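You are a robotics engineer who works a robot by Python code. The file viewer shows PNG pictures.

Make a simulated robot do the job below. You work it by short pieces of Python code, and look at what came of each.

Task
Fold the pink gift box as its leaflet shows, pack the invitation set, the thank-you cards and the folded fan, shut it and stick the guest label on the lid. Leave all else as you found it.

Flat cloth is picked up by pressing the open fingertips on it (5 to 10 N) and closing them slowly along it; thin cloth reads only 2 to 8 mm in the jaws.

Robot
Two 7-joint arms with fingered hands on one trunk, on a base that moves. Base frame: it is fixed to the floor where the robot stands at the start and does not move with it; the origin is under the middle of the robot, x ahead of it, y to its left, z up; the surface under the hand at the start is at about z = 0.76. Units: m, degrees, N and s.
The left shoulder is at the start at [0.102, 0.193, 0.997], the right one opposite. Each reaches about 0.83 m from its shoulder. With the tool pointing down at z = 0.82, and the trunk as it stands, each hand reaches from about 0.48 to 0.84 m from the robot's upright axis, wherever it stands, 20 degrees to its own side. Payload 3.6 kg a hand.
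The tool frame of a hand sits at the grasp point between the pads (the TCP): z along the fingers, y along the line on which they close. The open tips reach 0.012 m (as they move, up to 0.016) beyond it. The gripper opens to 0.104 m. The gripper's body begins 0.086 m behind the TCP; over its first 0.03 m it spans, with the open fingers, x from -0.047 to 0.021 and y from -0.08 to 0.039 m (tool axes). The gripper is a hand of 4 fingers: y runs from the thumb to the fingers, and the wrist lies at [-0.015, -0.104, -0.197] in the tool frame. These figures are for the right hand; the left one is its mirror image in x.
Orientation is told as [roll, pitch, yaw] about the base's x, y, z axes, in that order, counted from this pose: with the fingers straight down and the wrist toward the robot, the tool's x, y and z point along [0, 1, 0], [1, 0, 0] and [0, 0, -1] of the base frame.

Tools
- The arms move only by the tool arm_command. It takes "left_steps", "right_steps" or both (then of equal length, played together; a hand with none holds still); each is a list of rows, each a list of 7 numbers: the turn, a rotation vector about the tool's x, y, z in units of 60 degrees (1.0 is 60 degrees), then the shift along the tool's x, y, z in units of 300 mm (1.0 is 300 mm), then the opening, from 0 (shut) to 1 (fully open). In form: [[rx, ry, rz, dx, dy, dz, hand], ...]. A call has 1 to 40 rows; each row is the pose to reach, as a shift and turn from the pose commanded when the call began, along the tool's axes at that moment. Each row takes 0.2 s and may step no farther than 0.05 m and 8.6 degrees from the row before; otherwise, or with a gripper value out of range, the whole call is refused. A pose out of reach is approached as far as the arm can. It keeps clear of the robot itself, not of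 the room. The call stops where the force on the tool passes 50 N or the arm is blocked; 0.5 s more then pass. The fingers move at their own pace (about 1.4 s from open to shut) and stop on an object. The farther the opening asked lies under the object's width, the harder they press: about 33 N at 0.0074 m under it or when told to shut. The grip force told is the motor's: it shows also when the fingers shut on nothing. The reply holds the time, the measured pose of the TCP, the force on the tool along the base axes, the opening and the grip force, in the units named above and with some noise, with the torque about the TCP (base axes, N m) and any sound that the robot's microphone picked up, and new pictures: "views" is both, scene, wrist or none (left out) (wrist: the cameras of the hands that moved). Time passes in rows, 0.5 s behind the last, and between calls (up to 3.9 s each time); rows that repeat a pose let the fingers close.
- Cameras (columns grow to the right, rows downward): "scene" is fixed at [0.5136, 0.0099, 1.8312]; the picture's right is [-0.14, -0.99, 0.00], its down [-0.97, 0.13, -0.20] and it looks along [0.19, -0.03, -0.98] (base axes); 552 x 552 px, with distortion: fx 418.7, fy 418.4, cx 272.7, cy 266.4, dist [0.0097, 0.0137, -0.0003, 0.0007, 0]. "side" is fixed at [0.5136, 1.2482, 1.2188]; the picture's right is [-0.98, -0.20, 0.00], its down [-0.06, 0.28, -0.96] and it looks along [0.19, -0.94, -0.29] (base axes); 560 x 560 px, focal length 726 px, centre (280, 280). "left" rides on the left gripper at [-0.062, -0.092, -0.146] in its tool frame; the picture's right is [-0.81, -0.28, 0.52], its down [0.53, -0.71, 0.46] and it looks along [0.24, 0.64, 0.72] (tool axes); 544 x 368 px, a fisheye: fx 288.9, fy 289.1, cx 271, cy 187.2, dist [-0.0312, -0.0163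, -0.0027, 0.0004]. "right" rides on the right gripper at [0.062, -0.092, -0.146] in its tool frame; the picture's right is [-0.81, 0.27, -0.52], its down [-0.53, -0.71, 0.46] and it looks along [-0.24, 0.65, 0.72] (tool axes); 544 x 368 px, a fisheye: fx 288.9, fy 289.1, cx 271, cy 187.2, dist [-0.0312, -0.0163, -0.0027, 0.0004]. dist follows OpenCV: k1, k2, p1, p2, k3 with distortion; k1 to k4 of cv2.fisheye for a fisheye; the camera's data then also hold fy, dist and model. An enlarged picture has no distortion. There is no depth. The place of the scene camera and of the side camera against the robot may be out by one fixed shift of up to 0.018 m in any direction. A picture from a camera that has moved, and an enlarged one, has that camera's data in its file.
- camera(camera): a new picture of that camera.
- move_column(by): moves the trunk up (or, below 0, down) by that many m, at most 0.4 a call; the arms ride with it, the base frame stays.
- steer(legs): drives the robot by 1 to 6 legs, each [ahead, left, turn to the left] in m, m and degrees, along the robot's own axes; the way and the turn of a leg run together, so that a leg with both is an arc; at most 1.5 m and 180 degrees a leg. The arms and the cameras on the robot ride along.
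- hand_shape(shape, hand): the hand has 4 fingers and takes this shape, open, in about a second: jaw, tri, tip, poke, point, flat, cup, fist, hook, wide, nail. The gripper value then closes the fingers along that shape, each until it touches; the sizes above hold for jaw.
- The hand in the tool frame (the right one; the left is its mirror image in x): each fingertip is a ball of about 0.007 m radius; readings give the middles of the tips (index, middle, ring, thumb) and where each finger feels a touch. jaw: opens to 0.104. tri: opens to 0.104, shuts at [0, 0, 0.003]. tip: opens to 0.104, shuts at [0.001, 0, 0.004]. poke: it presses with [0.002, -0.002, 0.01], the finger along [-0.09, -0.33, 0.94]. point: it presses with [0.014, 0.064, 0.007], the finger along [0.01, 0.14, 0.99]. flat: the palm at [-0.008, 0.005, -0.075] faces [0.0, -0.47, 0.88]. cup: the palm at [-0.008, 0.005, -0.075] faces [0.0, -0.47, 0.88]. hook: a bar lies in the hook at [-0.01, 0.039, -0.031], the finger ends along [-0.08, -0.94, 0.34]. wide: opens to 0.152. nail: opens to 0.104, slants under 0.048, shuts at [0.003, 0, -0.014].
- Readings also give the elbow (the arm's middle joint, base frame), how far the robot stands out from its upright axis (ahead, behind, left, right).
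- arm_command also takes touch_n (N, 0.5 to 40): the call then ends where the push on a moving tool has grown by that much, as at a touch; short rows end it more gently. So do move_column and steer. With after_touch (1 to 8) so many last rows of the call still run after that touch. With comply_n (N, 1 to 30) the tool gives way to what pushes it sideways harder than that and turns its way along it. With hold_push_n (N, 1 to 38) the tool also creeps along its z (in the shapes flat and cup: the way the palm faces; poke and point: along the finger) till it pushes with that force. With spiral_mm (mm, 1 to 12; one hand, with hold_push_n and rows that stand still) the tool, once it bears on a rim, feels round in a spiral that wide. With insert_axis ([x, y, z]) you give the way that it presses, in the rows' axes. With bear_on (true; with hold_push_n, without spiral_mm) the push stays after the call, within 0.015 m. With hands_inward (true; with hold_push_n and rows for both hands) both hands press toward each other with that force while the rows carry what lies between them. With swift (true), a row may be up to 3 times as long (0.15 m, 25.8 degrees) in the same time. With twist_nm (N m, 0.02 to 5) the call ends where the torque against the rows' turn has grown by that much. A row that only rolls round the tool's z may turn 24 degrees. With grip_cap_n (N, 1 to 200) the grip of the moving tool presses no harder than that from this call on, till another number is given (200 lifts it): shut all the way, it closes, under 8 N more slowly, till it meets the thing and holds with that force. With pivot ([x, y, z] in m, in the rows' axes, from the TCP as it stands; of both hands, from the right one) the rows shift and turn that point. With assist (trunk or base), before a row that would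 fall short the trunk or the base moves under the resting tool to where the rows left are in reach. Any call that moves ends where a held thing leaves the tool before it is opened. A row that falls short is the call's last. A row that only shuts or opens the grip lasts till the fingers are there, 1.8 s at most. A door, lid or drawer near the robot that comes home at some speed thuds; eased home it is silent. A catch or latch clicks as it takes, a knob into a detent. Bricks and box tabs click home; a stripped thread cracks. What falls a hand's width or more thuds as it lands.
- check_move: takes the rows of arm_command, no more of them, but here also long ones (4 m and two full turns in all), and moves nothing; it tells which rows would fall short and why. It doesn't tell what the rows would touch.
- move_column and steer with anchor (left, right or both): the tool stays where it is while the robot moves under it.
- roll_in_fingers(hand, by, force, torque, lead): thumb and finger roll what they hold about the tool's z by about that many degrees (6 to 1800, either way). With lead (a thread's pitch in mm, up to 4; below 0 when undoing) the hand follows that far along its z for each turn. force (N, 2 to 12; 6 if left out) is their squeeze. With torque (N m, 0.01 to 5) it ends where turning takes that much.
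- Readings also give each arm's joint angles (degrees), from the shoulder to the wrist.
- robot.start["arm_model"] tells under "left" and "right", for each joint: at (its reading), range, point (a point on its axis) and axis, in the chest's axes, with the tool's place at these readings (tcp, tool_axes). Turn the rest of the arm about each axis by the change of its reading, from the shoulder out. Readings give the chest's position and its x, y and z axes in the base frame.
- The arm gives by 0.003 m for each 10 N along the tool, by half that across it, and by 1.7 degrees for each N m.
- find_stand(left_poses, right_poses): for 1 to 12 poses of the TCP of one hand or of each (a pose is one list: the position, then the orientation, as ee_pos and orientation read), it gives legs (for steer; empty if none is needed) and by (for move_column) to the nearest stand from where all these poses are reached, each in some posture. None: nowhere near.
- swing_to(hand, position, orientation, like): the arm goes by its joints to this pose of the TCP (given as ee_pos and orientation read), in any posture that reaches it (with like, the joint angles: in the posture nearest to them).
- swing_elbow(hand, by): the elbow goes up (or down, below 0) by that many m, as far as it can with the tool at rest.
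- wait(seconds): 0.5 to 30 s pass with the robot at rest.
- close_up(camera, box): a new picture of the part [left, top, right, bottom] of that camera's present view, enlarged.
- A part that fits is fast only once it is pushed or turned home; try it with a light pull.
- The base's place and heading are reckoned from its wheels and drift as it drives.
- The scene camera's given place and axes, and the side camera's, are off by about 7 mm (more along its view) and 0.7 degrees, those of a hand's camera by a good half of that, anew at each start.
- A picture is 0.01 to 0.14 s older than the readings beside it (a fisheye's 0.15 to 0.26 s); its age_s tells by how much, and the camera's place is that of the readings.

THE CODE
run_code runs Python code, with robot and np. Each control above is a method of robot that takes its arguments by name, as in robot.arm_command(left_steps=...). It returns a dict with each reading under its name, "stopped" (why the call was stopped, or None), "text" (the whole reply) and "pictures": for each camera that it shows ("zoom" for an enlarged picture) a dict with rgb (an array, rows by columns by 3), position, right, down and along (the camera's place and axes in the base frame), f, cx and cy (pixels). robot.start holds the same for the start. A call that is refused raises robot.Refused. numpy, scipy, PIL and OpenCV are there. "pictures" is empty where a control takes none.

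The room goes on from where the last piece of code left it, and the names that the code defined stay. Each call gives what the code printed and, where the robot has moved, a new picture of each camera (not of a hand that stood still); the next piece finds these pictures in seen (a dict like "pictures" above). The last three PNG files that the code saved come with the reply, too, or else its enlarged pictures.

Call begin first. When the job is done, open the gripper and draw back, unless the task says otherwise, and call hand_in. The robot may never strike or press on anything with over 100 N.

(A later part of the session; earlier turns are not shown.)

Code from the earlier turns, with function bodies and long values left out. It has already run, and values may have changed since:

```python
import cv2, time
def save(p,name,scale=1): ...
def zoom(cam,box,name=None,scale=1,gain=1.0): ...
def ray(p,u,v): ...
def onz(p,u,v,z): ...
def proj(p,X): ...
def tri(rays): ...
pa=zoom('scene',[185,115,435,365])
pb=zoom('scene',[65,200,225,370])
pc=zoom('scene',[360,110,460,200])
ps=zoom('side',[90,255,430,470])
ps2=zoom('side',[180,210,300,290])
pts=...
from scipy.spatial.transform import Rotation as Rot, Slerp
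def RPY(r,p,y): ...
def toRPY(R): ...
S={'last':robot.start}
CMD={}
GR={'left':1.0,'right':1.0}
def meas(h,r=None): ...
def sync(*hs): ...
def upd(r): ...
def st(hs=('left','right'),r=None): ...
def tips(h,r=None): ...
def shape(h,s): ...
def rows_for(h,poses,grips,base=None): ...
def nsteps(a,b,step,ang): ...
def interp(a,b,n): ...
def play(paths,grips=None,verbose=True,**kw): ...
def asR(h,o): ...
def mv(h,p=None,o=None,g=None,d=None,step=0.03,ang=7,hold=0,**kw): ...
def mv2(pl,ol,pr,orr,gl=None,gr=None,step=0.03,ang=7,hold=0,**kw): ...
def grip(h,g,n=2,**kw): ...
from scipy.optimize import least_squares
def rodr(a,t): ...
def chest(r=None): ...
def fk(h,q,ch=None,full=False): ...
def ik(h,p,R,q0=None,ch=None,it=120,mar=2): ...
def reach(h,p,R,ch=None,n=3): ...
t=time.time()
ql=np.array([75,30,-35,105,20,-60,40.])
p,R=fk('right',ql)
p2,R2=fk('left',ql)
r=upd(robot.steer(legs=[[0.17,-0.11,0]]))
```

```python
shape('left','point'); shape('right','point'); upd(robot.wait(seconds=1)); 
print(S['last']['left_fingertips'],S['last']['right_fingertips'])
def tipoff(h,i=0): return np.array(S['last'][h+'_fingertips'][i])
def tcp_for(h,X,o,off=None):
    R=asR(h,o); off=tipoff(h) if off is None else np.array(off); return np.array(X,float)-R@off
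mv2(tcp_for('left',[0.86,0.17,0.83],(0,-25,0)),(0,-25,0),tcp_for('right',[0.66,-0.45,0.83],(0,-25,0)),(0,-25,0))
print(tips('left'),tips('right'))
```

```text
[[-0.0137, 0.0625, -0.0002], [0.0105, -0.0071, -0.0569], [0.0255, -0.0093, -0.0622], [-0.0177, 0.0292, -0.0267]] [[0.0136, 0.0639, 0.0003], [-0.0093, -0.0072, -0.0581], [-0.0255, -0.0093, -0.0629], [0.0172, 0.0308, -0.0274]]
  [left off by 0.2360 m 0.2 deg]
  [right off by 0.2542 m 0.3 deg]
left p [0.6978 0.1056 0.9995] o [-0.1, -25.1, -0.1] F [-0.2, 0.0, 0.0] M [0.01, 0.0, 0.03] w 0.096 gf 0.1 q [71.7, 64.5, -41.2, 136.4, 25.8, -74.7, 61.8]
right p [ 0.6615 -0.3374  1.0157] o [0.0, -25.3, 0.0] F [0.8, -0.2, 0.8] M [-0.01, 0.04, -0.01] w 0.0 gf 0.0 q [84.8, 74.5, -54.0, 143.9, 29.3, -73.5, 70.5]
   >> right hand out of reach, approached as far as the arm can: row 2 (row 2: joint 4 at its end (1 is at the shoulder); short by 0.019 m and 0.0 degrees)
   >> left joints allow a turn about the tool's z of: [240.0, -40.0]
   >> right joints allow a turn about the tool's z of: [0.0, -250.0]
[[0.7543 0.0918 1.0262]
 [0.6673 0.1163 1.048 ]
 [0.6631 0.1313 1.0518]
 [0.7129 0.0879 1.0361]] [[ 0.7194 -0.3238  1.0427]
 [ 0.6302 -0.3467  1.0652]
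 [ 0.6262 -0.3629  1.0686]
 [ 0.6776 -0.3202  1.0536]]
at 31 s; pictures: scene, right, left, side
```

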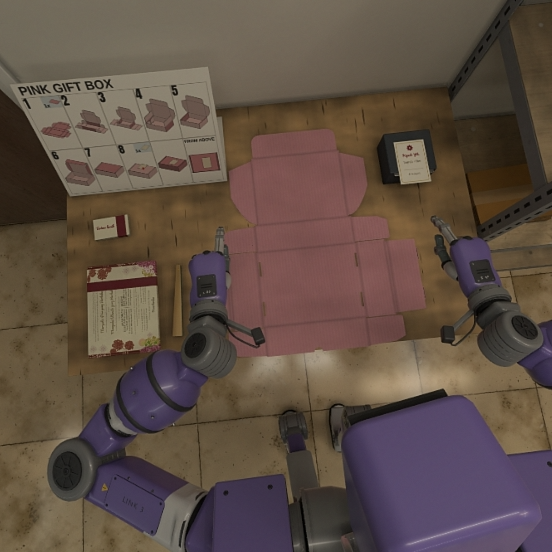

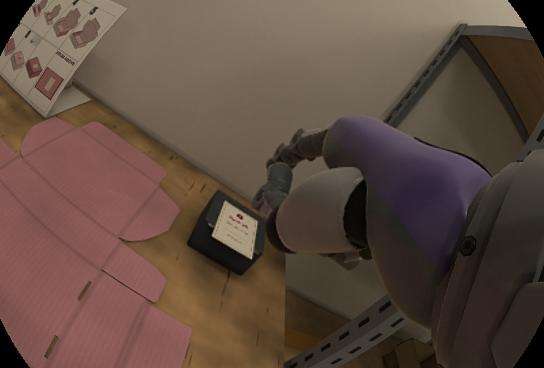

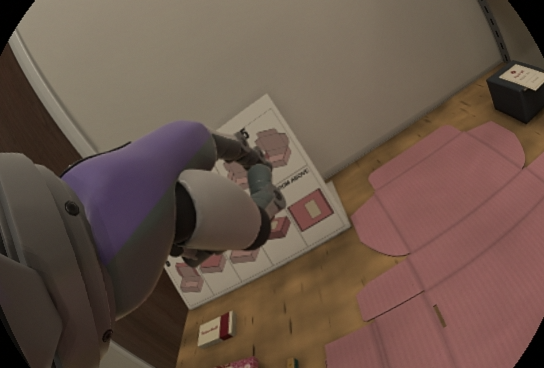

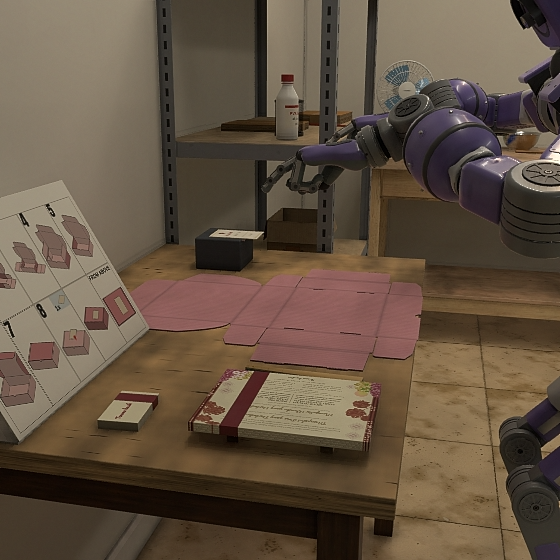

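```python
CAL=[]
def crop_around(cam,X,half,name=None,scale=1,gain=1.5):
    base=robot.start['pictures'][cam]
    u,v=proj(base,X); n=base['rgb'].shape[0]
    u=np.clip(u,half,n-half-1); v=np.clip(v,half,n-half-1)
    return zoom(cam,[int(u-half),int(v-half),int(u+half),int(v+half)],name,scale,gain)
def calshot(hs):
    ims=[]
    for h in hs:
        X=tips(h)[0]
        for cam in ('scene','side'):
            p=crop_around(cam,X,40)
            u,v=proj(p,X); im=np.clip(p['rgb']*1.8,0,255).astype(np.uint8).copy()
            # 200 px window round the prediction
            u0,v0=int(u)-100,int(v)-100
            w=cv2.copyMakeBorder(im,200,200,200,200,0)[v0+200:v0+400,u0+200:u0+400]
            w=cv2.resize(w,(400,400),interpolation=cv2.INTER_CUBIC)
            cv2.drawMarker(w,(int((u-u0+.5)*2),int((v-v0+.5)*2)),(0,255,0),cv2.MARKER_CROSS,10,1)
            cv2.putText(w,str(len(CAL)),(5,20),0,0.6,(255,255,0),1)
            CAL.append(dict(cam=cam,p=p,X=X,u0=u0,v0=v0)); ims.append(w)
    return np.hstack(ims)
mv2(tcp_for('left',[0.86,0.17,0.82],(0,-10,0)),(0,-10,0),tcp_for('right',[0.82,-0.36,0.82],(0,-10,0)),(0,-10,0))
A=calshot(['left','right'])
mv2(tcp_for('left',[0.68,0.22,0.82],(0,-10,0)),(0,-10,0),tcp_for('right',[0.68,-0.33,0.82],(0,-10,0)),(0,-10,0))
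B=calshot(['left','right'])
save(np.vstack([A,B]),'a.png')
```

```text
left p [0.7973 0.1844 0.811 ] o [0.2, -9.9, 0.1] F [-0.4, 0.2, 0.3] M [-0.04, -0.02, -0.01] w 0.096 gf 0.1 q [70.5, 52.7, -50.9, 90.9, 34.2, -48.6, 40.8]
right p [ 0.7536 -0.372   0.8068] o [0.2, -9.7, 0.3] F [-0.2, 1.4, 0.7] M [0.0, 0.04, 0.01] w 0.0 gf 0.1 q [75.2, 57.9, -64.4, 103.1, 27.4, -50.7, 57.5]
   >> left joints allow a turn about the tool's z of: [100.0, -140.0]
   >> right joints allow a turn about the tool's z of: [150.0, -30.0]
left p [0.6206 0.2323 0.8082] o [-0.4, -10.2, -0.1] F [0.1, -0.3, -0.3] M [0.0, 0.01, -0.01] w 0.096 gf 0.0 q [41.4, 87.5, -47.1, 123.2, 13.7, -36.0, 77.4]
right p [ 0.6168 -0.3431  0.811 ] o [-0.3, -9.9, -0.3] F [-0.9, -0.4, 0.2] M [0.01, -0.01, 0.0] w 0.0 gf 0.0 q [61.7, 70.2, -65.0, 132.8, 10.2, -63.0, 76.7]
   >> left joints allow a turn about the tool's z of: [20.0, -120.0]
   >> right joints allow a turn about the tool's z of: [60.0, -40.0]
at 35 s; pictures: scene, right, left, side, a.png
```

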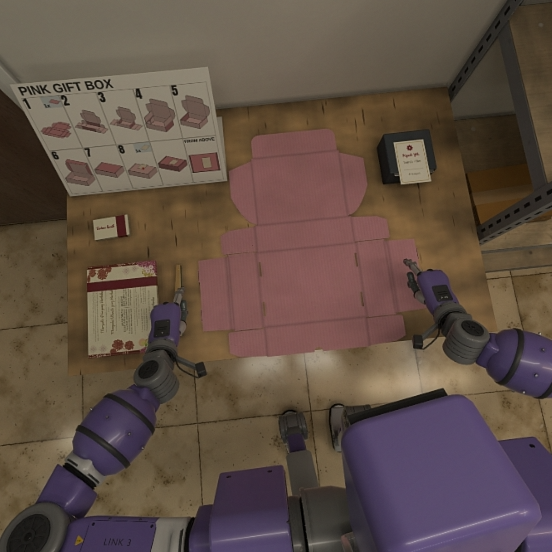

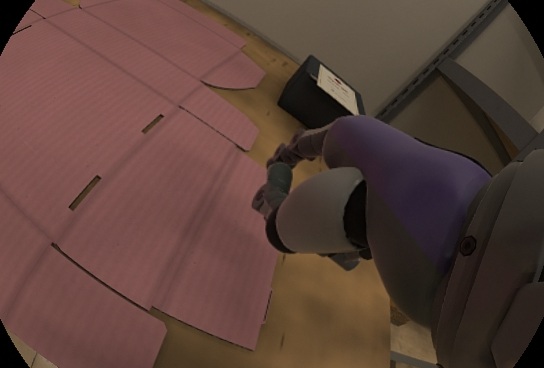

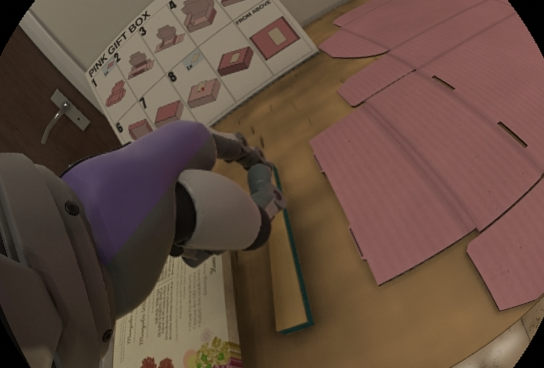

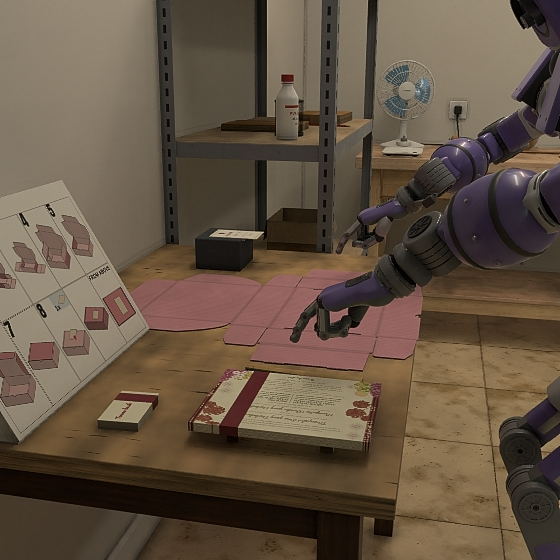

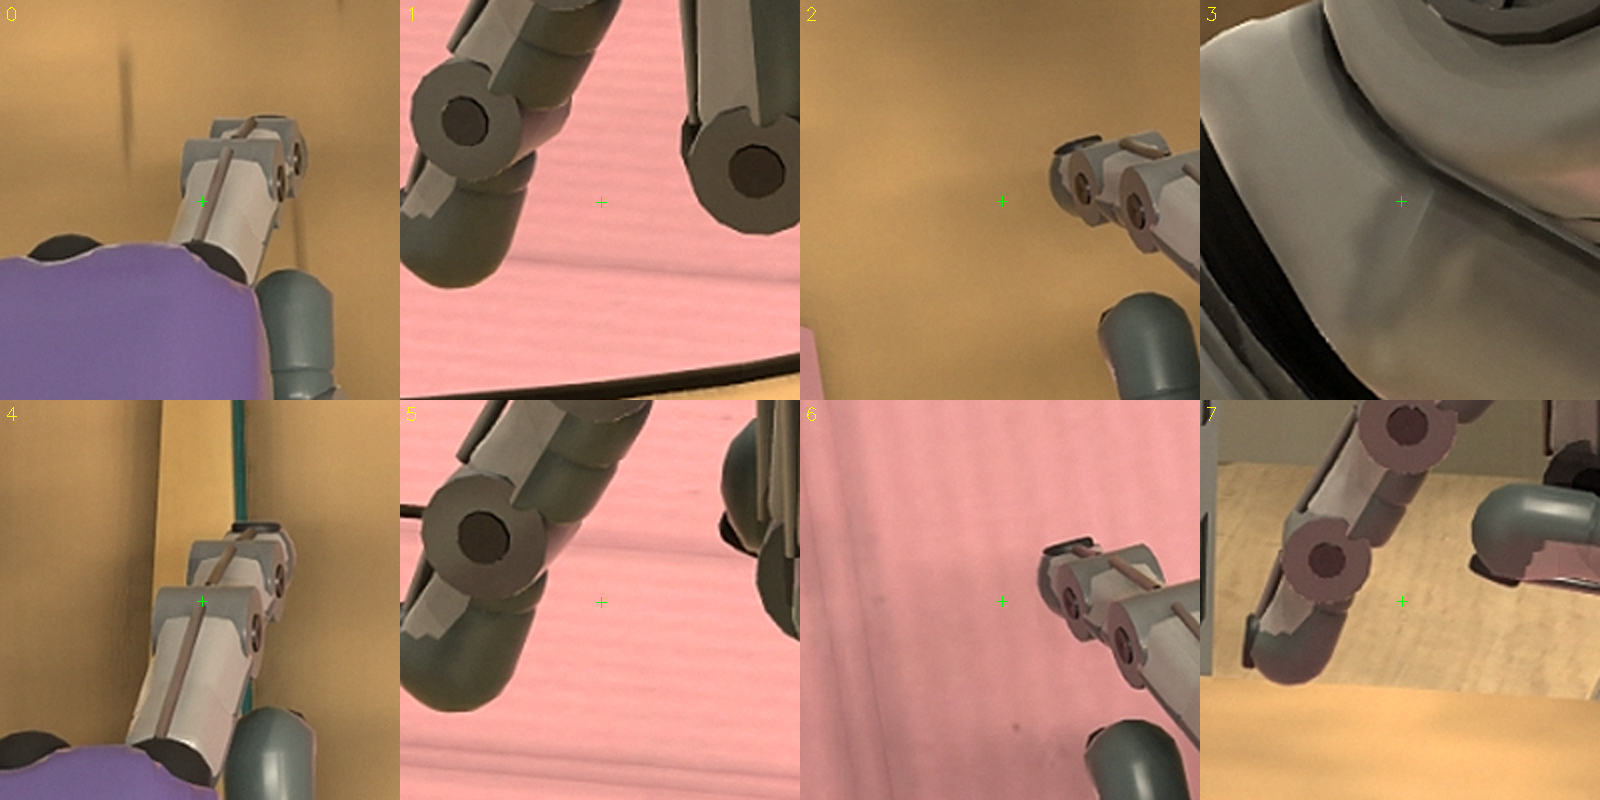

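```python
CL={0:(272,158),1:(52,233),2:(285,182),4:(260,166),5:(57,254),6:(274,182),7:(93,245)}
def touch_down(h,dz,n=3.0,step=0.004):
    r=mv(h,d=[0,0,-dz],step=step,touch_n=n,verbose=False); return r
mv2(tcp_for('left',[0.86,0.21,0.79],(0,0,0)),(0,0,0),tcp_for('right',[0.70,-0.47,0.79],(0,0,0)),(0,0,0))
for h in ('left','right'):
    r=touch_down(h,0.05,2.0); st(h); r=upd(robot.wait(seconds=0.6)); print(h,tips(h)[0],r[h+'_mean force'])
A=calshot(['left','right'])
mv2(CMD['left'][0]+[0,0,0.04],None,CMD['right'][0]+[0,0,0.04],None,verbose=False)
mv2(tcp_for('left',[0.75,0.02,0.93],(0,-10,0)),(0,-10,0),tcp_for('right',[0.95,-0.2,0.86],(0,-15,0)),(0,-15,0))
B=calshot(['left','right'])
save(np.vstack([A,B]),'a.png')
```

```text
left p [0.7974 0.2258 0.7876] o [0.4, 0.0, 0.1] F [-0.1, 0.5, -0.1] M [-0.02, 0.01, -0.02] w 0.096 gf 0.0 q [75.0, 50.7, -51.2, 77.5, 49.3, -51.6, 24.2]
right p [ 0.6386 -0.4832  0.79  ] o [0.1, -0.4, -0.2] F [0.0, -0.1, 0.1] M [0.01, 0.01, -0.01] w 0.0 gf 0.0 q [65.0, 82.0, -63.6, 111.5, 42.3, -38.2, 50.6]
   >> left joints allow a turn about the tool's z of: [60.0, -110.0]
   >> right joints allow a turn about the tool's z of: [140.0, -10.0]
left p [0.7973 0.2242 0.7647] o [0.3, -0.2, 0.1] F [-1.3, -0.4, 1.5] M [-0.02, -0.1, -0.04] w 0.096 gf 0.0 q [73.3, 49.0, -51.4, 74.9, 48.0, -48.7, 23.9]
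   >> left_touch: [[-0.0134, 0.0622, 0.0056], -, -, -]
   >> left joints allow a turn about the tool's z of: [60.0, -100.0]
   >> stopped in row 8 (left hand): the force on the tool changed by as much as was asked; the commanded pose now lies on the row's line, as far along as the tool got
STOPPED stopped in row 8 (left hand): the force on the tool changed by as much as was asked; the commanded pose now lies on the row's line, as far along as the tool got
left [0.86   0.2108 0.7656] [0.06, 0.22, 1.06]
right p [ 0.6379 -0.4834  0.7652] o [0.1, -0.5, -0.1] F [0.6, -0.2, 0.8] M [0.02, -0.05, 0.0] w 0.0 gf 0.0 q [62.4, 79.6, -64.2, 108.6, 38.2, -35.8, 52.7]
   >> left_touch: [[-0.0135, 0.0619, 0.0064], -, -, -]
   >> right_touch: [[0.014, 0.0633, 0.0063], -, -, -]
   >> right joints allow a turn about the tool's z of: [150.0, -10.0]
   >> stopped in row 9 (right hand): the force on the tool changed by as much as was asked; the commanded pose now lies on the row's line, as far along as the tool got
STOPPED stopped in row 9 (right hand): the force on the tool changed by as much as was asked; the commanded pose now lies on the row's line, as far along as the tool got
right [ 0.6997 -0.4708  0.766 ] [0.03, 0.23, 1.04]
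left p [0.6898 0.0346 0.9188] o [-0.2, -10.1, -0.1] F [0.8, -0.3, -0.2] M [-0.02, 0.0, 0.0] w 0.0 gf 0.0 q [74.6, 47.4, -50.8, 128.4, 26.4, -87.7, 60.5]
right p [ 0.8897 -0.2194  0.8436] o [-0.2, -14.9, -0.1] F [-0.3, -0.4, 0.5] M [-0.01, 0.0, 0.01] w 0.096 gf 0.0 q [87.5, 22.9, -63.1, 71.9, 19.4, -55.8, 52.8]
   >> left joints allow a turn about the tool's z of: [230.0, -100.0]
   >> right joints allow a turn about the tool's z of: [70.0, -70.0]
at 48 s; pictures: scene, right, left, side, a.png
```

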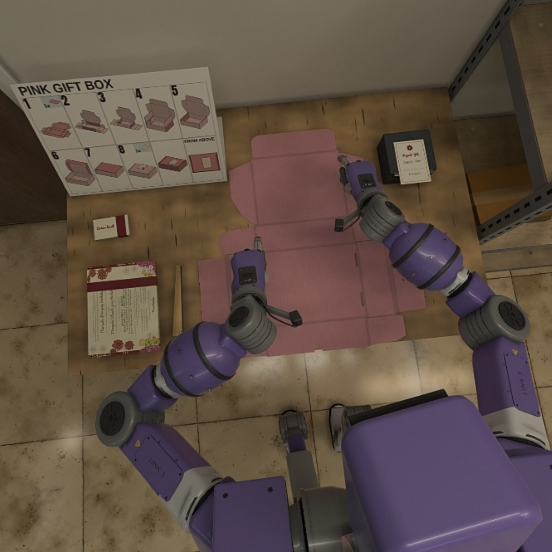

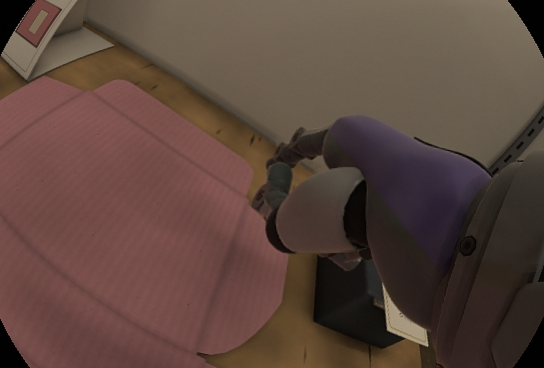

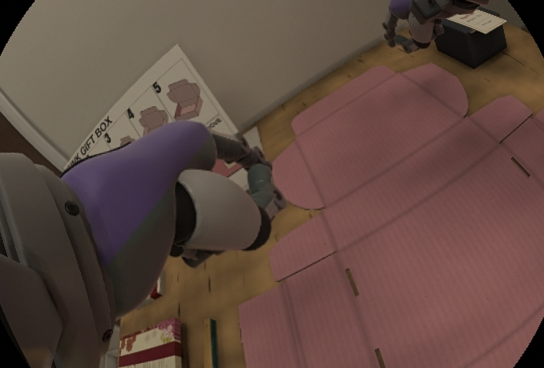

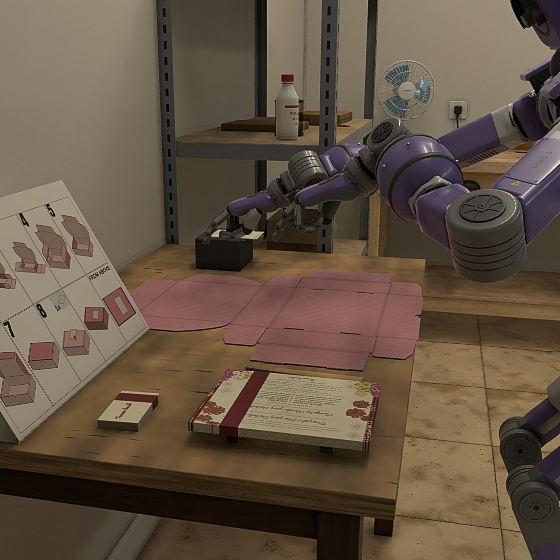

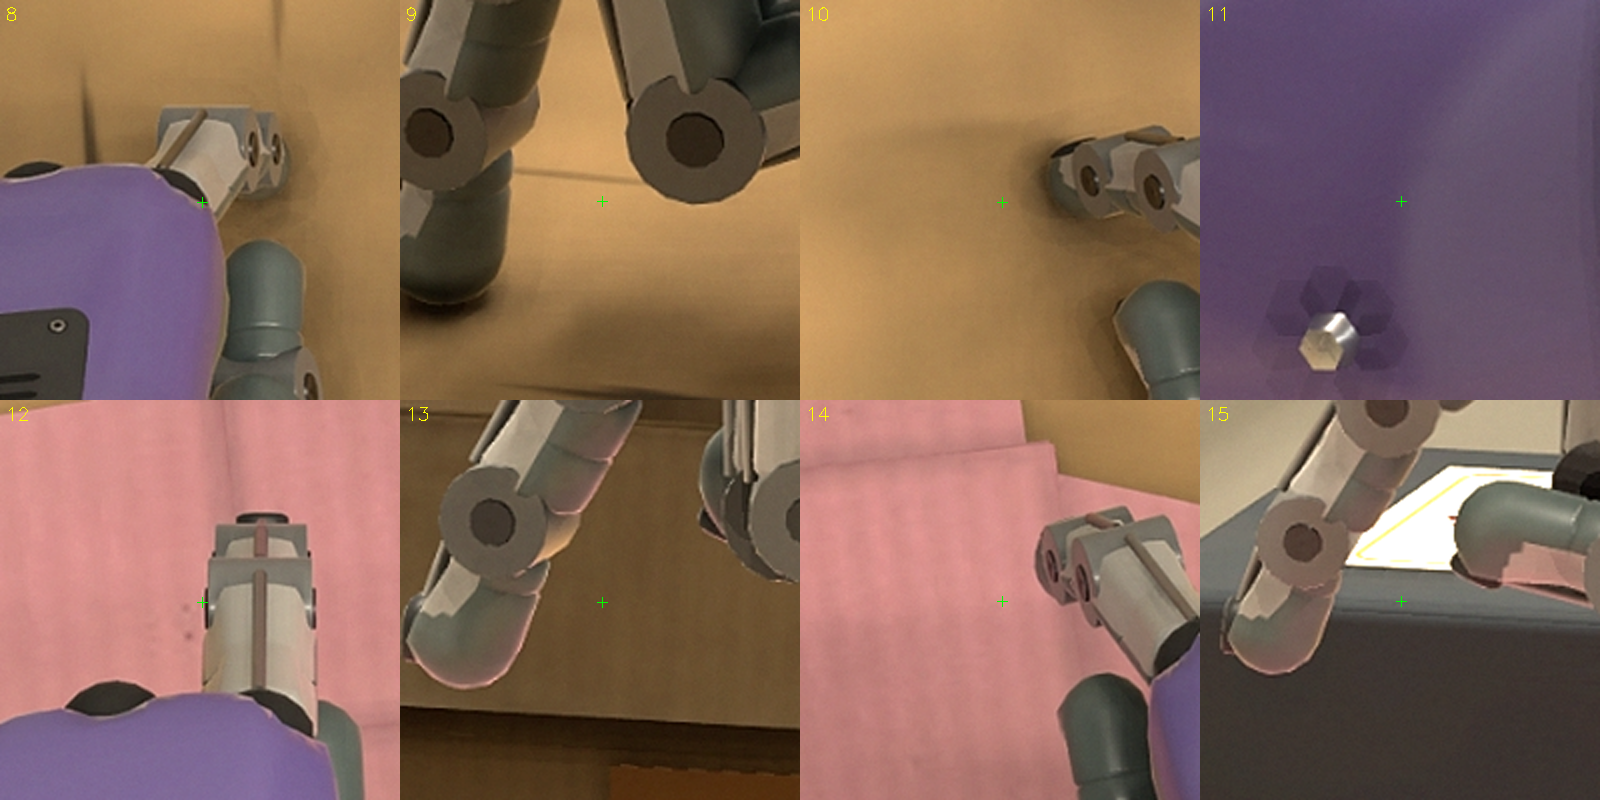

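```python
CL.update({8:(255,163),9:(46,248),10:(282,181),12:(263,161),13:(68,232),14:(272,166),15:(77,226)})
ZT=0.7592
def corr(p,c):
    q=dict(p); Rm=Rot.from_rotvec(c[3:]).as_matrix()
    q['position']=np.array(p['position'])+c[:3]
    for k in ('right','down','along'): q[k]=Rm@np.array(p[k])
    return q
shared=[(pa,(59,643),ps,(528,551),ZT+.003),(pa,(81,954),ps,(901,584),ZT+.003),(pa,(1011,547),ps,(729,253),ZT+.003),(pa,(806,306),ps2,(508,800),ZT+.003),(pa,(788,188),ps2,(196,779),ZT+.003),
(pc,(370,411),ps2,(271,432),None),(pc,(698,378),ps2,(360,368),None),(pc,(454,876),ps2,(717,458),None),(pc,(787,841),ps2,(786,392),None),
(pb,(175,435),ps,(323,755),None),(pb,(184,1025),ps,(918,825),None),(pb,(617,391),ps,(452,581),None),(pb,(214,131),ps,(24,751),None),(pb,(226,261),ps,(158,758),None),(pb,(436,94),ps,(105,654),None)]
def px(a): return (a[0]+.5)/2-.5,(a[1]+.5)/2-.5
def res(x):
    C={'scene':x[:6],'side':x[6:]}; out=[]
    for i,(u,v) in CL.items():
        c=CAL[i]; q=corr(c['p'],C[c['cam']]); uv=np.array(px((u,v)))+[c['u0'],c['v0']]
        d=(c['X']-q['position'])@q['along']
        out+=list((proj(q,c['X'])-uv)*d/q['f']/0.001)
    for p1,a,p2,b,z in shared:
        X,e=tri([ray(corr(p1,C['scene']),*px(a)),ray(corr(p2,C['side']),*px(b))])
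        out.append(e[0]/0.0005)
        if z: out.append((X[2]-z)/0.001)
    out+=list(x[[0,1,2,6,7,8]]/0.015)+list(x[[3,4,5,9,10,11]]/0.012)
    return np.array(out)
sol=least_squares(res,np.zeros(12),x_scale=0.01); print(sol.x); print(res(sol.x).round(1))
CC={'scene':sol.x[:6],'side':sol.x[6:]}
_zoom=zoom
def zoom(cam,box,name=None,scale=1,gain=1.0):
    p=_zoom(cam,box,name,scale,gain)
    return corr(p,CC[cam]) if cam in CC else p
PA=corr(pa,CC['scene'])
W={k:onz(PA,*px(uv),ZT+0.003) for k,uv in pts.items()}
for k in W: print(k,W[k])
for p1,a,p2,b,z in shared: print(tri([ray(corr(p1,CC['scene']),*px(a)),ray(corr(p2,CC['side']),*px(b))])[0])
```

```text
[-0.0025  0.0031 -0.0059  0.0066  0.0007  0.0077 -0.0074 -0.0085 -0.0035 -0.0057  0.0051 -0.0046]
[-1.9  0.6 -0.   0.2 -0.9 -1.1 -0.7 -0.7 -0.1 -1.2  0.3 -0.2 -0.5 -0.7  1.1 -0.1  0.2 -1.2  0.1  0.9  0.3  0.6  0.5  0.2  0.8  0.1  0.1  0.8  0.4  0.5  1.1
  1.3  2.3 -0.6  1.4  0.5  0.2  0.1  0.1  0.2  0.8  0.   0.   0.4  0.6  0.2  0.3  0.1 -0.2  0.2 -0.4 -0.5 -0.6 -0.2  0.5  0.1  0.6 -0.5  0.4 -0.4]
base_bl [0.7642 0.029  0.7622]
base_br [ 0.7582 -0.229   0.7622]
base_fl [0.5686 0.0332 0.7622]
base_fr [ 0.5616 -0.2243  0.7622]
front_l [0.4976 0.0353 0.7622]
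front_r [ 0.4906 -0.2218  0.7622]
back_l [0.8362 0.0257 0.7622]
back_r [ 0.8297 -0.2307  0.7622]
lid_bl [0.8364 0.0179 0.7622]
lid_br [ 0.8307 -0.223   0.7622]
lid_tl [1.0261 0.0129 0.7622]
lid_tr [ 1.0193 -0.2271  0.7622]
tuck_l [ 1.0939 -0.0121  0.7622]
tuck_r [ 1.0874 -0.2069  0.7622]
wingL1 [0.9994 0.0779 0.7622]
wingL2 [0.9214 0.0802 0.7622]
wingR1 [ 0.9895 -0.2903  0.7622]
wingR2 [ 0.9119 -0.288   0.7622]
sideL_b [0.7656 0.1049 0.7622]
sideL_f [0.571  0.1097 0.7622]
inL_b [0.7617 0.1828 0.7622]
inL_f [0.5799 0.1872 0.7622]
sideR_b [ 0.7557 -0.3053  0.7622]
sideR_f [ 0.5592 -0.3009  0.7622]
inR_b [ 0.7469 -0.3823  0.7622]
earBL1 [0.8196 0.1188 0.7622]
earBL2 [0.7723 0.119  0.7622]
earBL3 [0.8313 0.0942 0.7622]
earFL1 [0.5657 0.1252 0.7622]
earFL2 [0.517  0.1265 0.7622]
earFL3 [0.5051 0.1029 0.7622]
earFR1 [ 0.5543 -0.3162  0.7622]
earFR2 [ 0.5062 -0.3145  0.7622]
earBR1 [ 0.8089 -0.3222  0.7622]
earBR2 [ 0.7593 -0.3198  0.7622]
slotL1a [0.7364 0.0253 0.7622]
slotL1b [0.6998 0.0257 0.7622]
slotL2a [0.6341 0.028  0.7622]
slotL2b [0.5971 0.0285 0.7622]
slotR1a [ 0.7301 -0.2243  0.7622]
slotR1b [ 0.6932 -0.2234  0.7622]
slotR2a [ 0.6269 -0.2216  0.7622]
slotR2b [ 0.5909 -0.2207  0.7622]
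notch [ 0.5036 -0.095   0.7622]
edge1 [0.5048 0.2119 0.7622]
edge2 [ 0.4919 -0.3118  0.7622]
[0.7614 0.1827 0.7627]
[0.5793 0.187  0.7635]
[ 0.7482 -0.3825  0.7616]
[ 0.911  -0.2879  0.7627]
[ 0.9896 -0.2902  0.7623]
[ 0.9874 -0.352   0.8357]
[ 0.9858 -0.4283  0.8357]
[ 0.8728 -0.3501  0.8354]
[ 0.8717 -0.426   0.8355]
[0.7749 0.4584 0.7906]
[0.5497 0.4647 0.79  ]
[0.7708 0.2866 0.7897]
[0.9034 0.4454 0.7722]
[0.8481 0.4426 0.7735]
[0.9075 0.3551 0.7723]
at 48 s; pictures: none, as the robot has not moved
```

```python
mv2([0.66,0.30,0.93],(0,-10,-20),[0.68,-0.47,0.93],(0,-10,20),verbose=False)
BOX=dict(c=np.array([0.6632,-0.0978]),yaw=-1.5)
def B2W(u,v,w=0.0):
    a=np.radians(BOX['yaw']); c,s=np.cos(a),np.sin(a)
    return np.array([BOX['c'][0]+c*u-s*v,BOX['c'][1]+s*u+c*v,ZT+w])
def W2B(X):
    a=np.radians(BOX['yaw']); c,s=np.cos(a),np.sin(a); d=np.array(X[:2])-BOX['c']
    return np.array([c*d[0]+s*d[1],-s*d[0]+c*d[1],X[2]-ZT])
def rect(u0,u1,v0,v1,w=0.003,ppm=4000,gain=1.4,grid=0.01,cam='scene'):
    cs=np.array([B2W(u,v,w) for u in (u0,u1) for v in (v0,v1)])
    uv=proj(corr(robot.start['pictures'][cam],CC[cam]),cs); lo=uv.min(0)-3; hi=uv.max(0)+3
    p=zoom(cam,[int(max(0,lo[0])),int(max(0,lo[1])),int(min(551,hi[0])),int(min(551,hi[1]))])
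    U,V=np.meshgrid(u1-np.arange(int((u1-u0)*ppm))/ppm,v1-np.arange(int((v1-v0)*ppm))/ppm,indexing='ij')
    a=np.radians(BOX['yaw']); c,s=np.cos(a),np.sin(a)
    X=np.stack([BOX['c'][0]+c*U-s*V,BOX['c'][1]+s*U+c*V,np.full_like(U,ZT+w)],-1)
    m=proj(p,X).astype(np.float32)
    im=np.clip(cv2.remap(np.ascontiguousarray(p['rgb']),m[...,0],m[...,1],cv2.INTER_CUBIC)*gain,0,255).astype(np.uint8)
    if grid:
        for k in range(int(np.ceil(u0/grid)),int(u1/grid)+1):
            y=int(round((u1-k*grid)*ppm)); cv2.line(im,(0,y),(8,y),(0,255,255),1)
            if k%2==0: cv2.putText(im,str(int(round(k*grid*1000))),(10,y+4),0,0.4,(0,255,255),1)
        for k in range(int(np.ceil(v0/grid)),int(v1/grid)+1):
            x=int(round((v1-k*grid)*ppm)); cv2.line(im,(x,0),(x,8),(0,255,255),1)
            if k%2==0: cv2.putText(im,str(int(round(k*grid*1000))),(x-12,20),0,0.4,(0,255,255),1)
    return im
save(rect(-0.18,0.19,0.0,0.30,ppm=3000),'a.png')
save(rect(0.15,0.44,-0.2,0.2,ppm=2500),'b.png')
im=rect(-0.11,-0.03,0.10,0.30,ppm=6000,gain=1.0,grid=0)
g=im.astype(float).mean(2); prof=g[60:300].mean(0)
import scipy.signal as ss
pk,_=ss.find_peaks(-prof,prominence=1.5); print([(round(0.30-k/6000,4),round(prof[k],1)) for k in pk])
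save(np.clip((im.astype(float)-60)*2.5,0,255),'c.png')
```

```text
[(np.float64(0.2865), np.float64(67.0)), (np.float64(0.2848), np.float64(37.5)), (np.float64(0.2833), np.float64(88.1)), (np.float64(0.2772), np.float64(97.5)), (np.float64(0.2692), np.float64(97.0)), (np.float64(0.2617), np.float64(97.4)), (np.float64(0.2542), np.float64(97.5)), (np.float64(0.2465), np.float64(97.1)), (np.float64(0.239), np.float64(96.2)), (np.float64(0.2313), np.float64(95.9)), (np.float64(0.2232), np.float64(96.2)), (np.float64(0.2117), np.float64(86.0)), (np.float64(0.2047), np.float64(84.1)), (np.float64(0.189), np.float64(97.6)), (np.float64(0.1805), np.float64(96.6)), (np.float64(0.1737), np.float64(96.5)), (np.float64(0.1663), np.float64(96.5)), (np.float64(0.1585), np.float64(96.2)), (np.float64(0.1512), np.float64(96.1)), (np.float64(0.1428), np.float64(96.0)), (np.float64(0.1315), np.float64(85.6)), (np.float64(0.127), np.float64(70.5)), (np.float64(0.123), np.float64(64.0)), (np.float64(0.1193), np.float64(98.8)), (np.float64(0.1112), np.float64(98.3)), (np.float64(0.103), np.float64(98.6))]
at 51 s; pictures: scene, right, left, side, a.png, b.png, c.png
```

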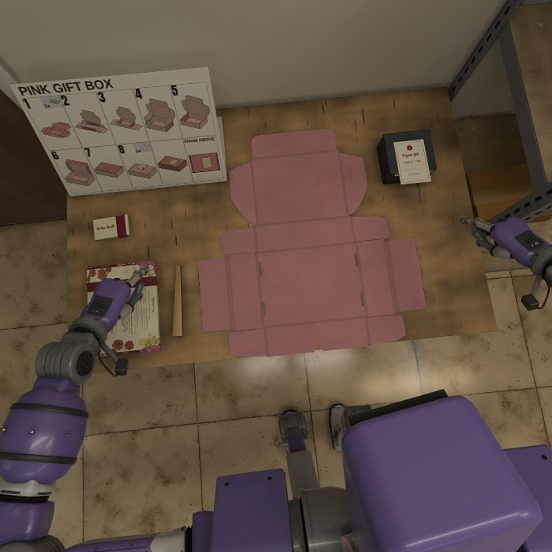

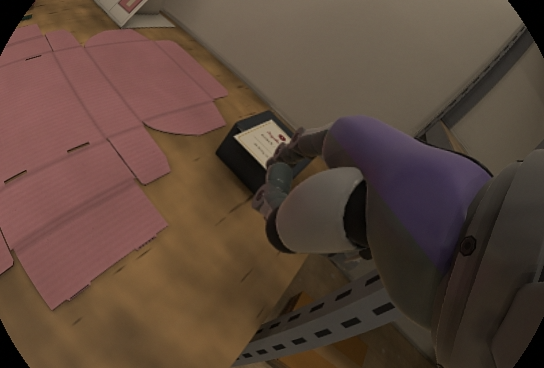

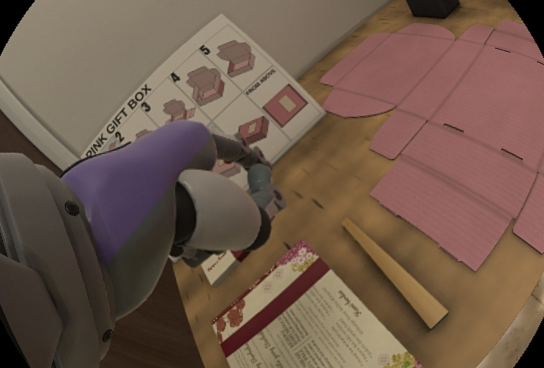

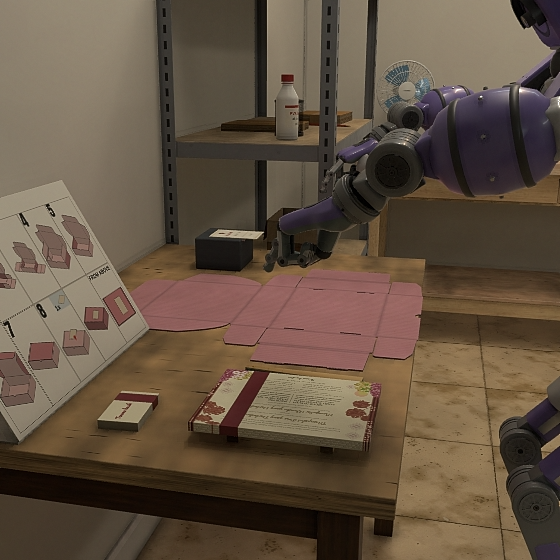

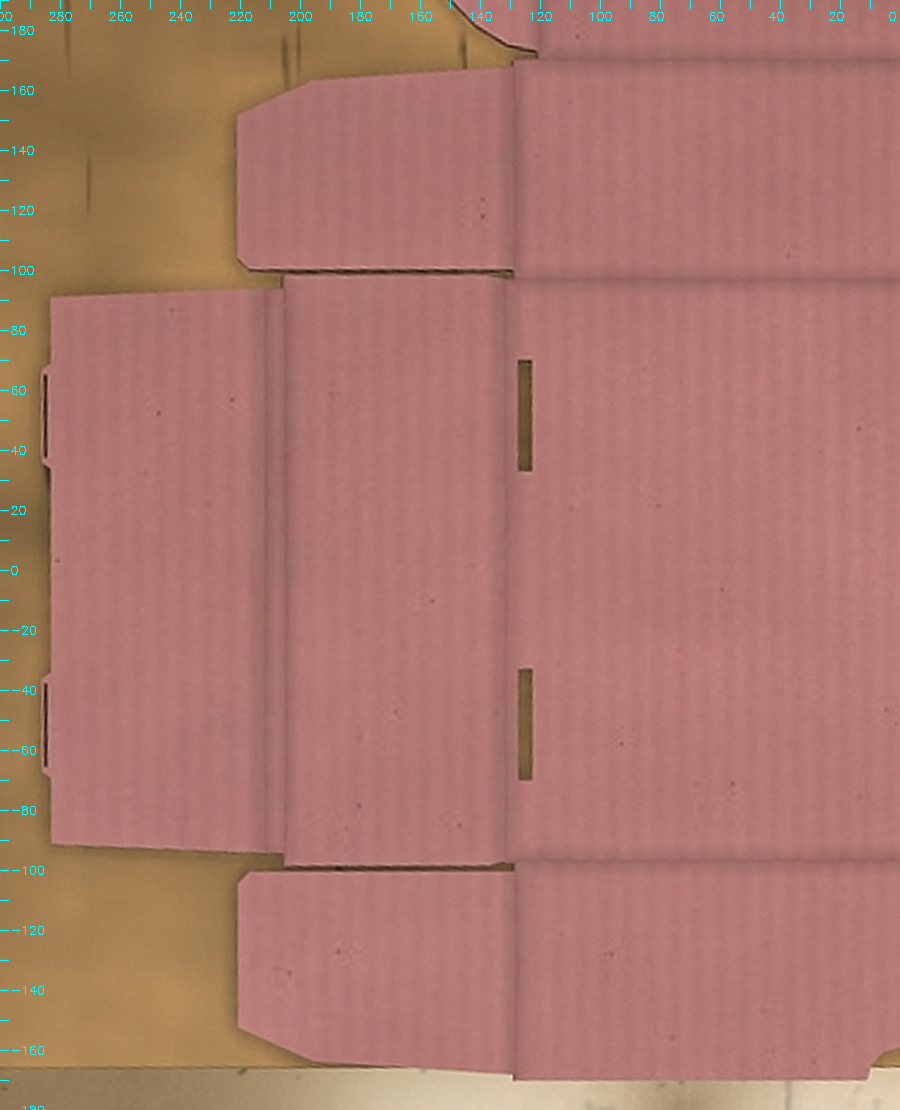

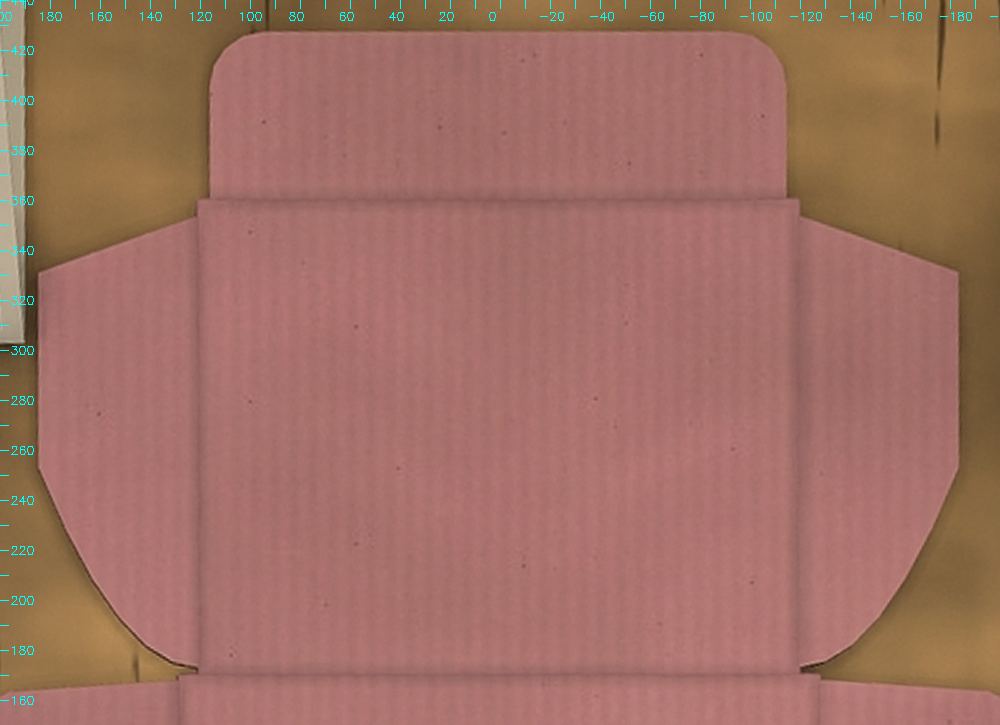

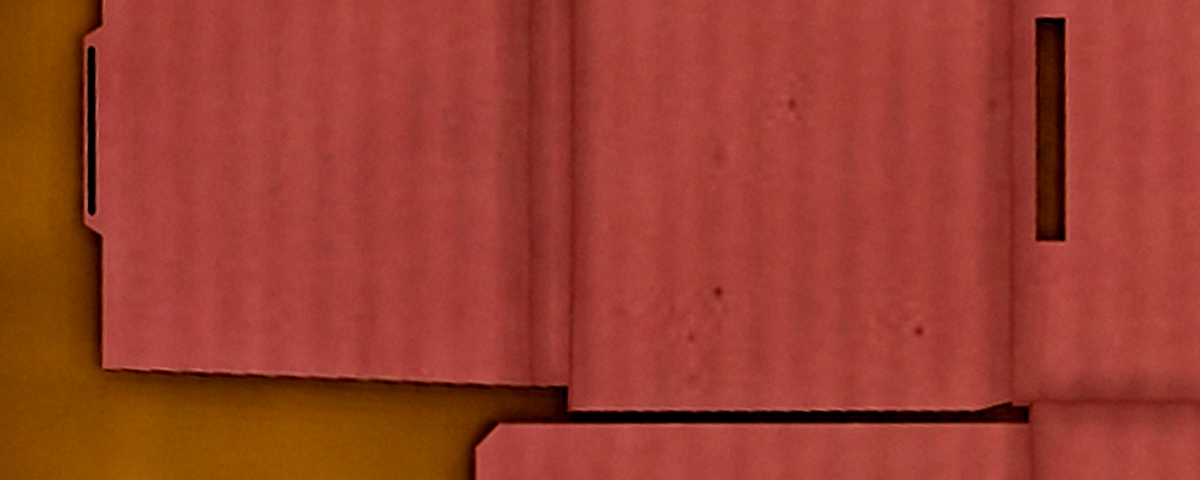

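```python
SC=corr(robot.start['pictures']['scene'],CC['scene']); SD=corr(robot.start['pictures']['side'],CC['side'])
o,d=ray(SD,328,200)
for uv in [(500,227),(540,202)]:
    o2,d2=ray(SC,*uv); t=np.linalg.solve(np.c_[d[:2],-d2[:2]],(o2-o)[:2]); print('post',o2+t[1]*d2)
# panels: name:(parent, hinge point(u,v), outward dir(u,v), polygon)
PAN={'base':(None,None,None,[(-.097,-.1315),(-.097,.1315),(.097,.1315),(.097,-.1315)]),
'F':('base',(-.097,0),(-1,0),[(-.097,-.1283),(-.17,-.1283),(-.17,.1283),(-.097,.1283)]),
'B':('base',(.097,0),(1,0),[(.097,-.1283),(.17,-.1283),(.17,.1283),(.097,.1283)]),
'lid':('B',(.17,0),(1,0),[(.17,-.12),(.3595,-.12),(.3595,.12),(.17,.12)]),
'tuck':('lid',(.3595,0),(1,0),[(.3595,-.115),(.41,-.115),(.422,-.109),(.427,-.097),(.427,.097),(.422,.109),(.41,.115),(.3595,.115)])}
for n,s in (('L',1),('R',-1)):
    PAN['eF'+n]=('F',(0,s*.1283),(0,s),[(-.1005,s*.1283),(-.1005,s*.217),(-.105,s*.221),(-.152,s*.221),(-.1635,s*.196),(-.168,s*.1283)])
    PAN['eB'+n]=('B',(0,s*.1283),(0,s),[(.1005,s*.1283),(.1005,s*.217),(.105,s*.221),(.152,s*.221),(.1635,s*.196),(.168,s*.1283)])
    PAN['o'+n]=('base',(0,s*.1315),(0,s),[(-.098,s*.1315),(-.098,s*.2047),(.098,s*.2047),(.098,s*.1315)])
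    PAN['b'+n]=('o'+n,(0,s*.2047),(0,s),[(-.094,s*.2047),(-.094,s*.2113),(.094,s*.2113),(.094,s*.2047)])
    PAN['i'+n]=('b'+n,(0,s*.2113),(0,s),[(-.094,s*.2113),(-.091,s*.283),(.091,s*.283),(.094,s*.2113)])
    PAN['w'+n]=('lid',(0,s*.12),(0,s),[(.173,s*.12),(.175,s*.131),(.183,s*.143),(.207,s*.162),(.253,s*.184),(.331,s*.184),(.354,s*.12)])
ANG={k:0.0 for k in PAN}
def ptf(name,ang=None):
    ang=ang or ANG
    par,hp,od,_=PAN[name]
    if par is None: return np.eye(3),np.zeros(3)
    Rp,tp=ptf(par,ang); ax=np.cross([od[0],od[1],0],[0,0,1.]); Rl=rodr(ax,np.radians(ang[name])); c=np.array([hp[0],hp[1],0.0015])
    return Rp@Rl, tp+Rp@(c-Rl@c)
def PW(name,u,v,w=0.0015,ang=None):
    R,t=ptf(name,ang); return B2W(*(R@np.array([u,v,w])+t))
def poly(name,ang=None): return np.array([PW(name,u,v,0.0015,ang) for u,v in PAN[name][3]])
def overlay(p,scale=2,gain=1.5,ang=None,names=None):
    im=cv2.resize(np.clip(p['rgb']*gain,0,255).astype(np.uint8),None,fx=scale,fy=scale,interpolation=cv2.INTER_CUBIC)
    for n in (names if names is not None else PAN):
        uv=(proj(p,poly(n,ang))+.5)*scale-.5
        cv2.polylines(im,[np.round(uv*16).astype(np.int32)],True,(0,255,80),1,cv2.LINE_AA,4)
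    return im
def view(cam,X,half):
    base=SC if cam=='scene' else SD
    u,v=proj(base,X); n=base['rgb'].shape[0]
    u=np.clip(u,half,n-half-1); v=np.clip(v,half,n-half-1)
    return zoom(cam,[int(u-half),int(v-half),int(u+half),int(v+half)])
V={}
def look(X=None,hs=110,hd=120,ov=True,scale=1.5,name='a.png',names=None):
    X=B2W(0,0,0.05) if X is None else np.array(X)
    V['scene']=view('scene',X,hs); V['side']=view('side',X,hd); V['scale']=scale
    a=overlay(V['scene'],scale,names=names if ov else []); b=overlay(V['side'],scale,names=names if ov else [])
    H=max(a.shape[0],b.shape[0]); a=cv2.copyMakeBorder(a,0,H-a.shape[0],0,0,0); b=cv2.copyMakeBorder(b,0,H-b.shape[0],0,0,0)
    V['off']=a.shape[1]; save(np.hstack([a,b]),name)
def lray(x,y):
    s=V['scale']
    return ray(V['scene'],(x+.5)/s-.5,(y+.5)/s-.5) if x<V['off'] else ray(V['side'],(x-V['off']+.5)/s-.5,(y+.5)/s-.5)
def ltri(a,b):
    X,e=tri([lray(*a),lray(*b)]); print('W',X,'box',W2B(X),'err',round(e[0],4)); return X
def lz(a,w):
    o,d=lray(*a); X=o+d*(ZT+w-o[2])/d[2]; print('W',X,'box',W2B(X)); return X
def chk(paths):
    n=len(next(iter(paths.values())))
    r=robot.check_move(**{h+'_steps':rows_for(h,paths[h],[GR[h]]*n) for h in paths}); print(r['text']); return r
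THUMB=np.array([0,-0.059,0.002])
o=(0,-45,45); R=RPY(*o)
path=[(tcp_for('right',B2W(-0.22,-0.06,0.08),o,THUMB),R),(tcp_for('right',B2W(-0.2,-0.06,-0.012),o,THUMB),R),(tcp_for('right',B2W(-0.1,-0.06,0.06),o,THUMB),R),(tcp_for('right',B2W(-0.05,-0.06,0.05),o,THUMB),R)]
chk({'right':path})
```

```text
post [ 0.7402 -0.5892  0.8031]
post [ 0.7372 -0.5654  1.0026]
right hand would fall short: row 1, 2 (row 1: joint 4 at its end (1 is at the shoulder); short by 0.18 m and 19.0 degrees; another posture of the arm reaches the last pose; with assist the robot looks for a place from which the rows are in reach)
right fingertips at the last pose, as now bent (base frame): [[0.661, -0.089, 0.897], [0.614, -0.169, 0.89], [0.622, -0.183, 0.892], [0.629, -0.116, 0.894]]
at 51 s; pictures: scene, side
```

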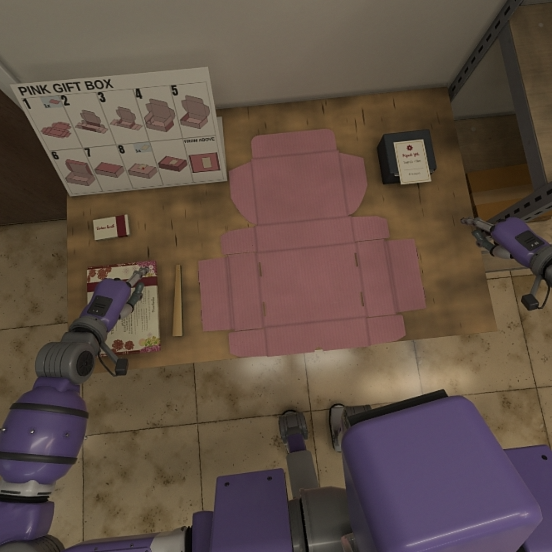

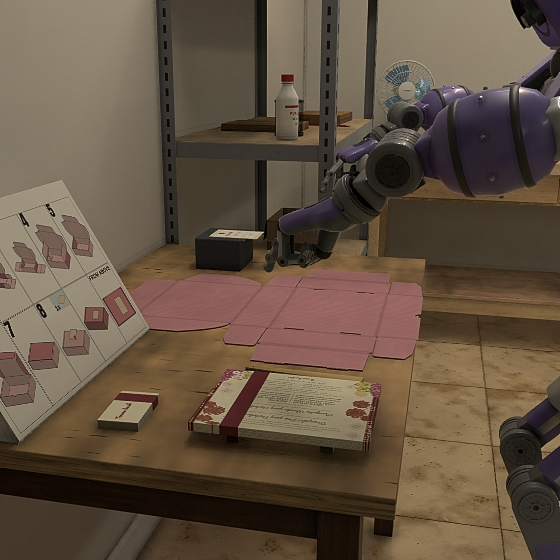

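```python
shape('left','poke'); GR['left']=0.0
POKE={'left':np.array([-0.0016,0,0.003]),'right':np.array([0.0016,0,0.003])}
oL=(0,-10,-35)
mv('left',tcp_for('left',B2W(0.03,0.08,0.06),oL,POKE['left']),oL)
mv('left',tcp_for('left',B2W(0.03,0.08,0.018),oL,POKE['left']),oL,verbose=False)
touch_down('left',0.02,2.5); print(W2B(tips('left')[0]))
def bear(h,n=7,rows=6):
    return play({h:[CMD[h]]*rows},hold_push_n=n,bear_on=True)
r=bear('left'); print(W2B(tips('left')[0]))
oR=(0,-45,62)
mv('right',[0.62,-0.33,0.92],(0,-20,40),verbose=False)
shape('right','tip')
R=RPY(*oR)
path=[(tcp_for('right',B2W(-0.19,-0.08,0.06),oR,THUMB),R),(tcp_for('right',B2W(-0.19,-0.08,-0.014),oR,THUMB),R),(tcp_for('right',B2W(-0.1,-0.08,0.06),oR,THUMB),R),(tcp_for('right',B2W(-0.05,-0.08,0.05),oR,THUMB),R)]
chk({'right':path})
```

```text
left p [ 0.6941 -0.0171  0.8239] o [0.0, -9.7, -34.9] F [0.2, 0.2, -0.6] M [0.02, 0.0, 0.01] w 0.0 gf 0.1 q [66.3, 46.3, -53.6, 113.2, 39.7, -53.1, 23.3]
   >> left joints allow a turn about the tool's z of: [190.0, -90.0]
[0.0186 0.0855 0.0121]
left p [ 0.6948 -0.0159  0.7736] o [-0.1, -10.7, -35.4] F [-3.5, 3.4, 10.2] M [-0.04, 0.03, -0.04] w 0.0 gf 0.1 q [61.4, 44.8, -54.8, 106.9, 36.4, -44.5, 20.6]
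   >> left_touch: [[-0.0044, 0.0014, 0.0097], -, -, -]
   >> left joints allow a turn about the tool's z of: [190.0, -140.0]
[0.027  0.0806 0.0128]
every row is in reach
right fingertips at the last pose, as now bent (base frame): [[0.648, -0.104, 0.893], [0.619, -0.178, 0.885], [0.63, -0.192, 0.888], [0.61, -0.174, 0.811]]
at 62 s; pictures: scene, right, left, side
```

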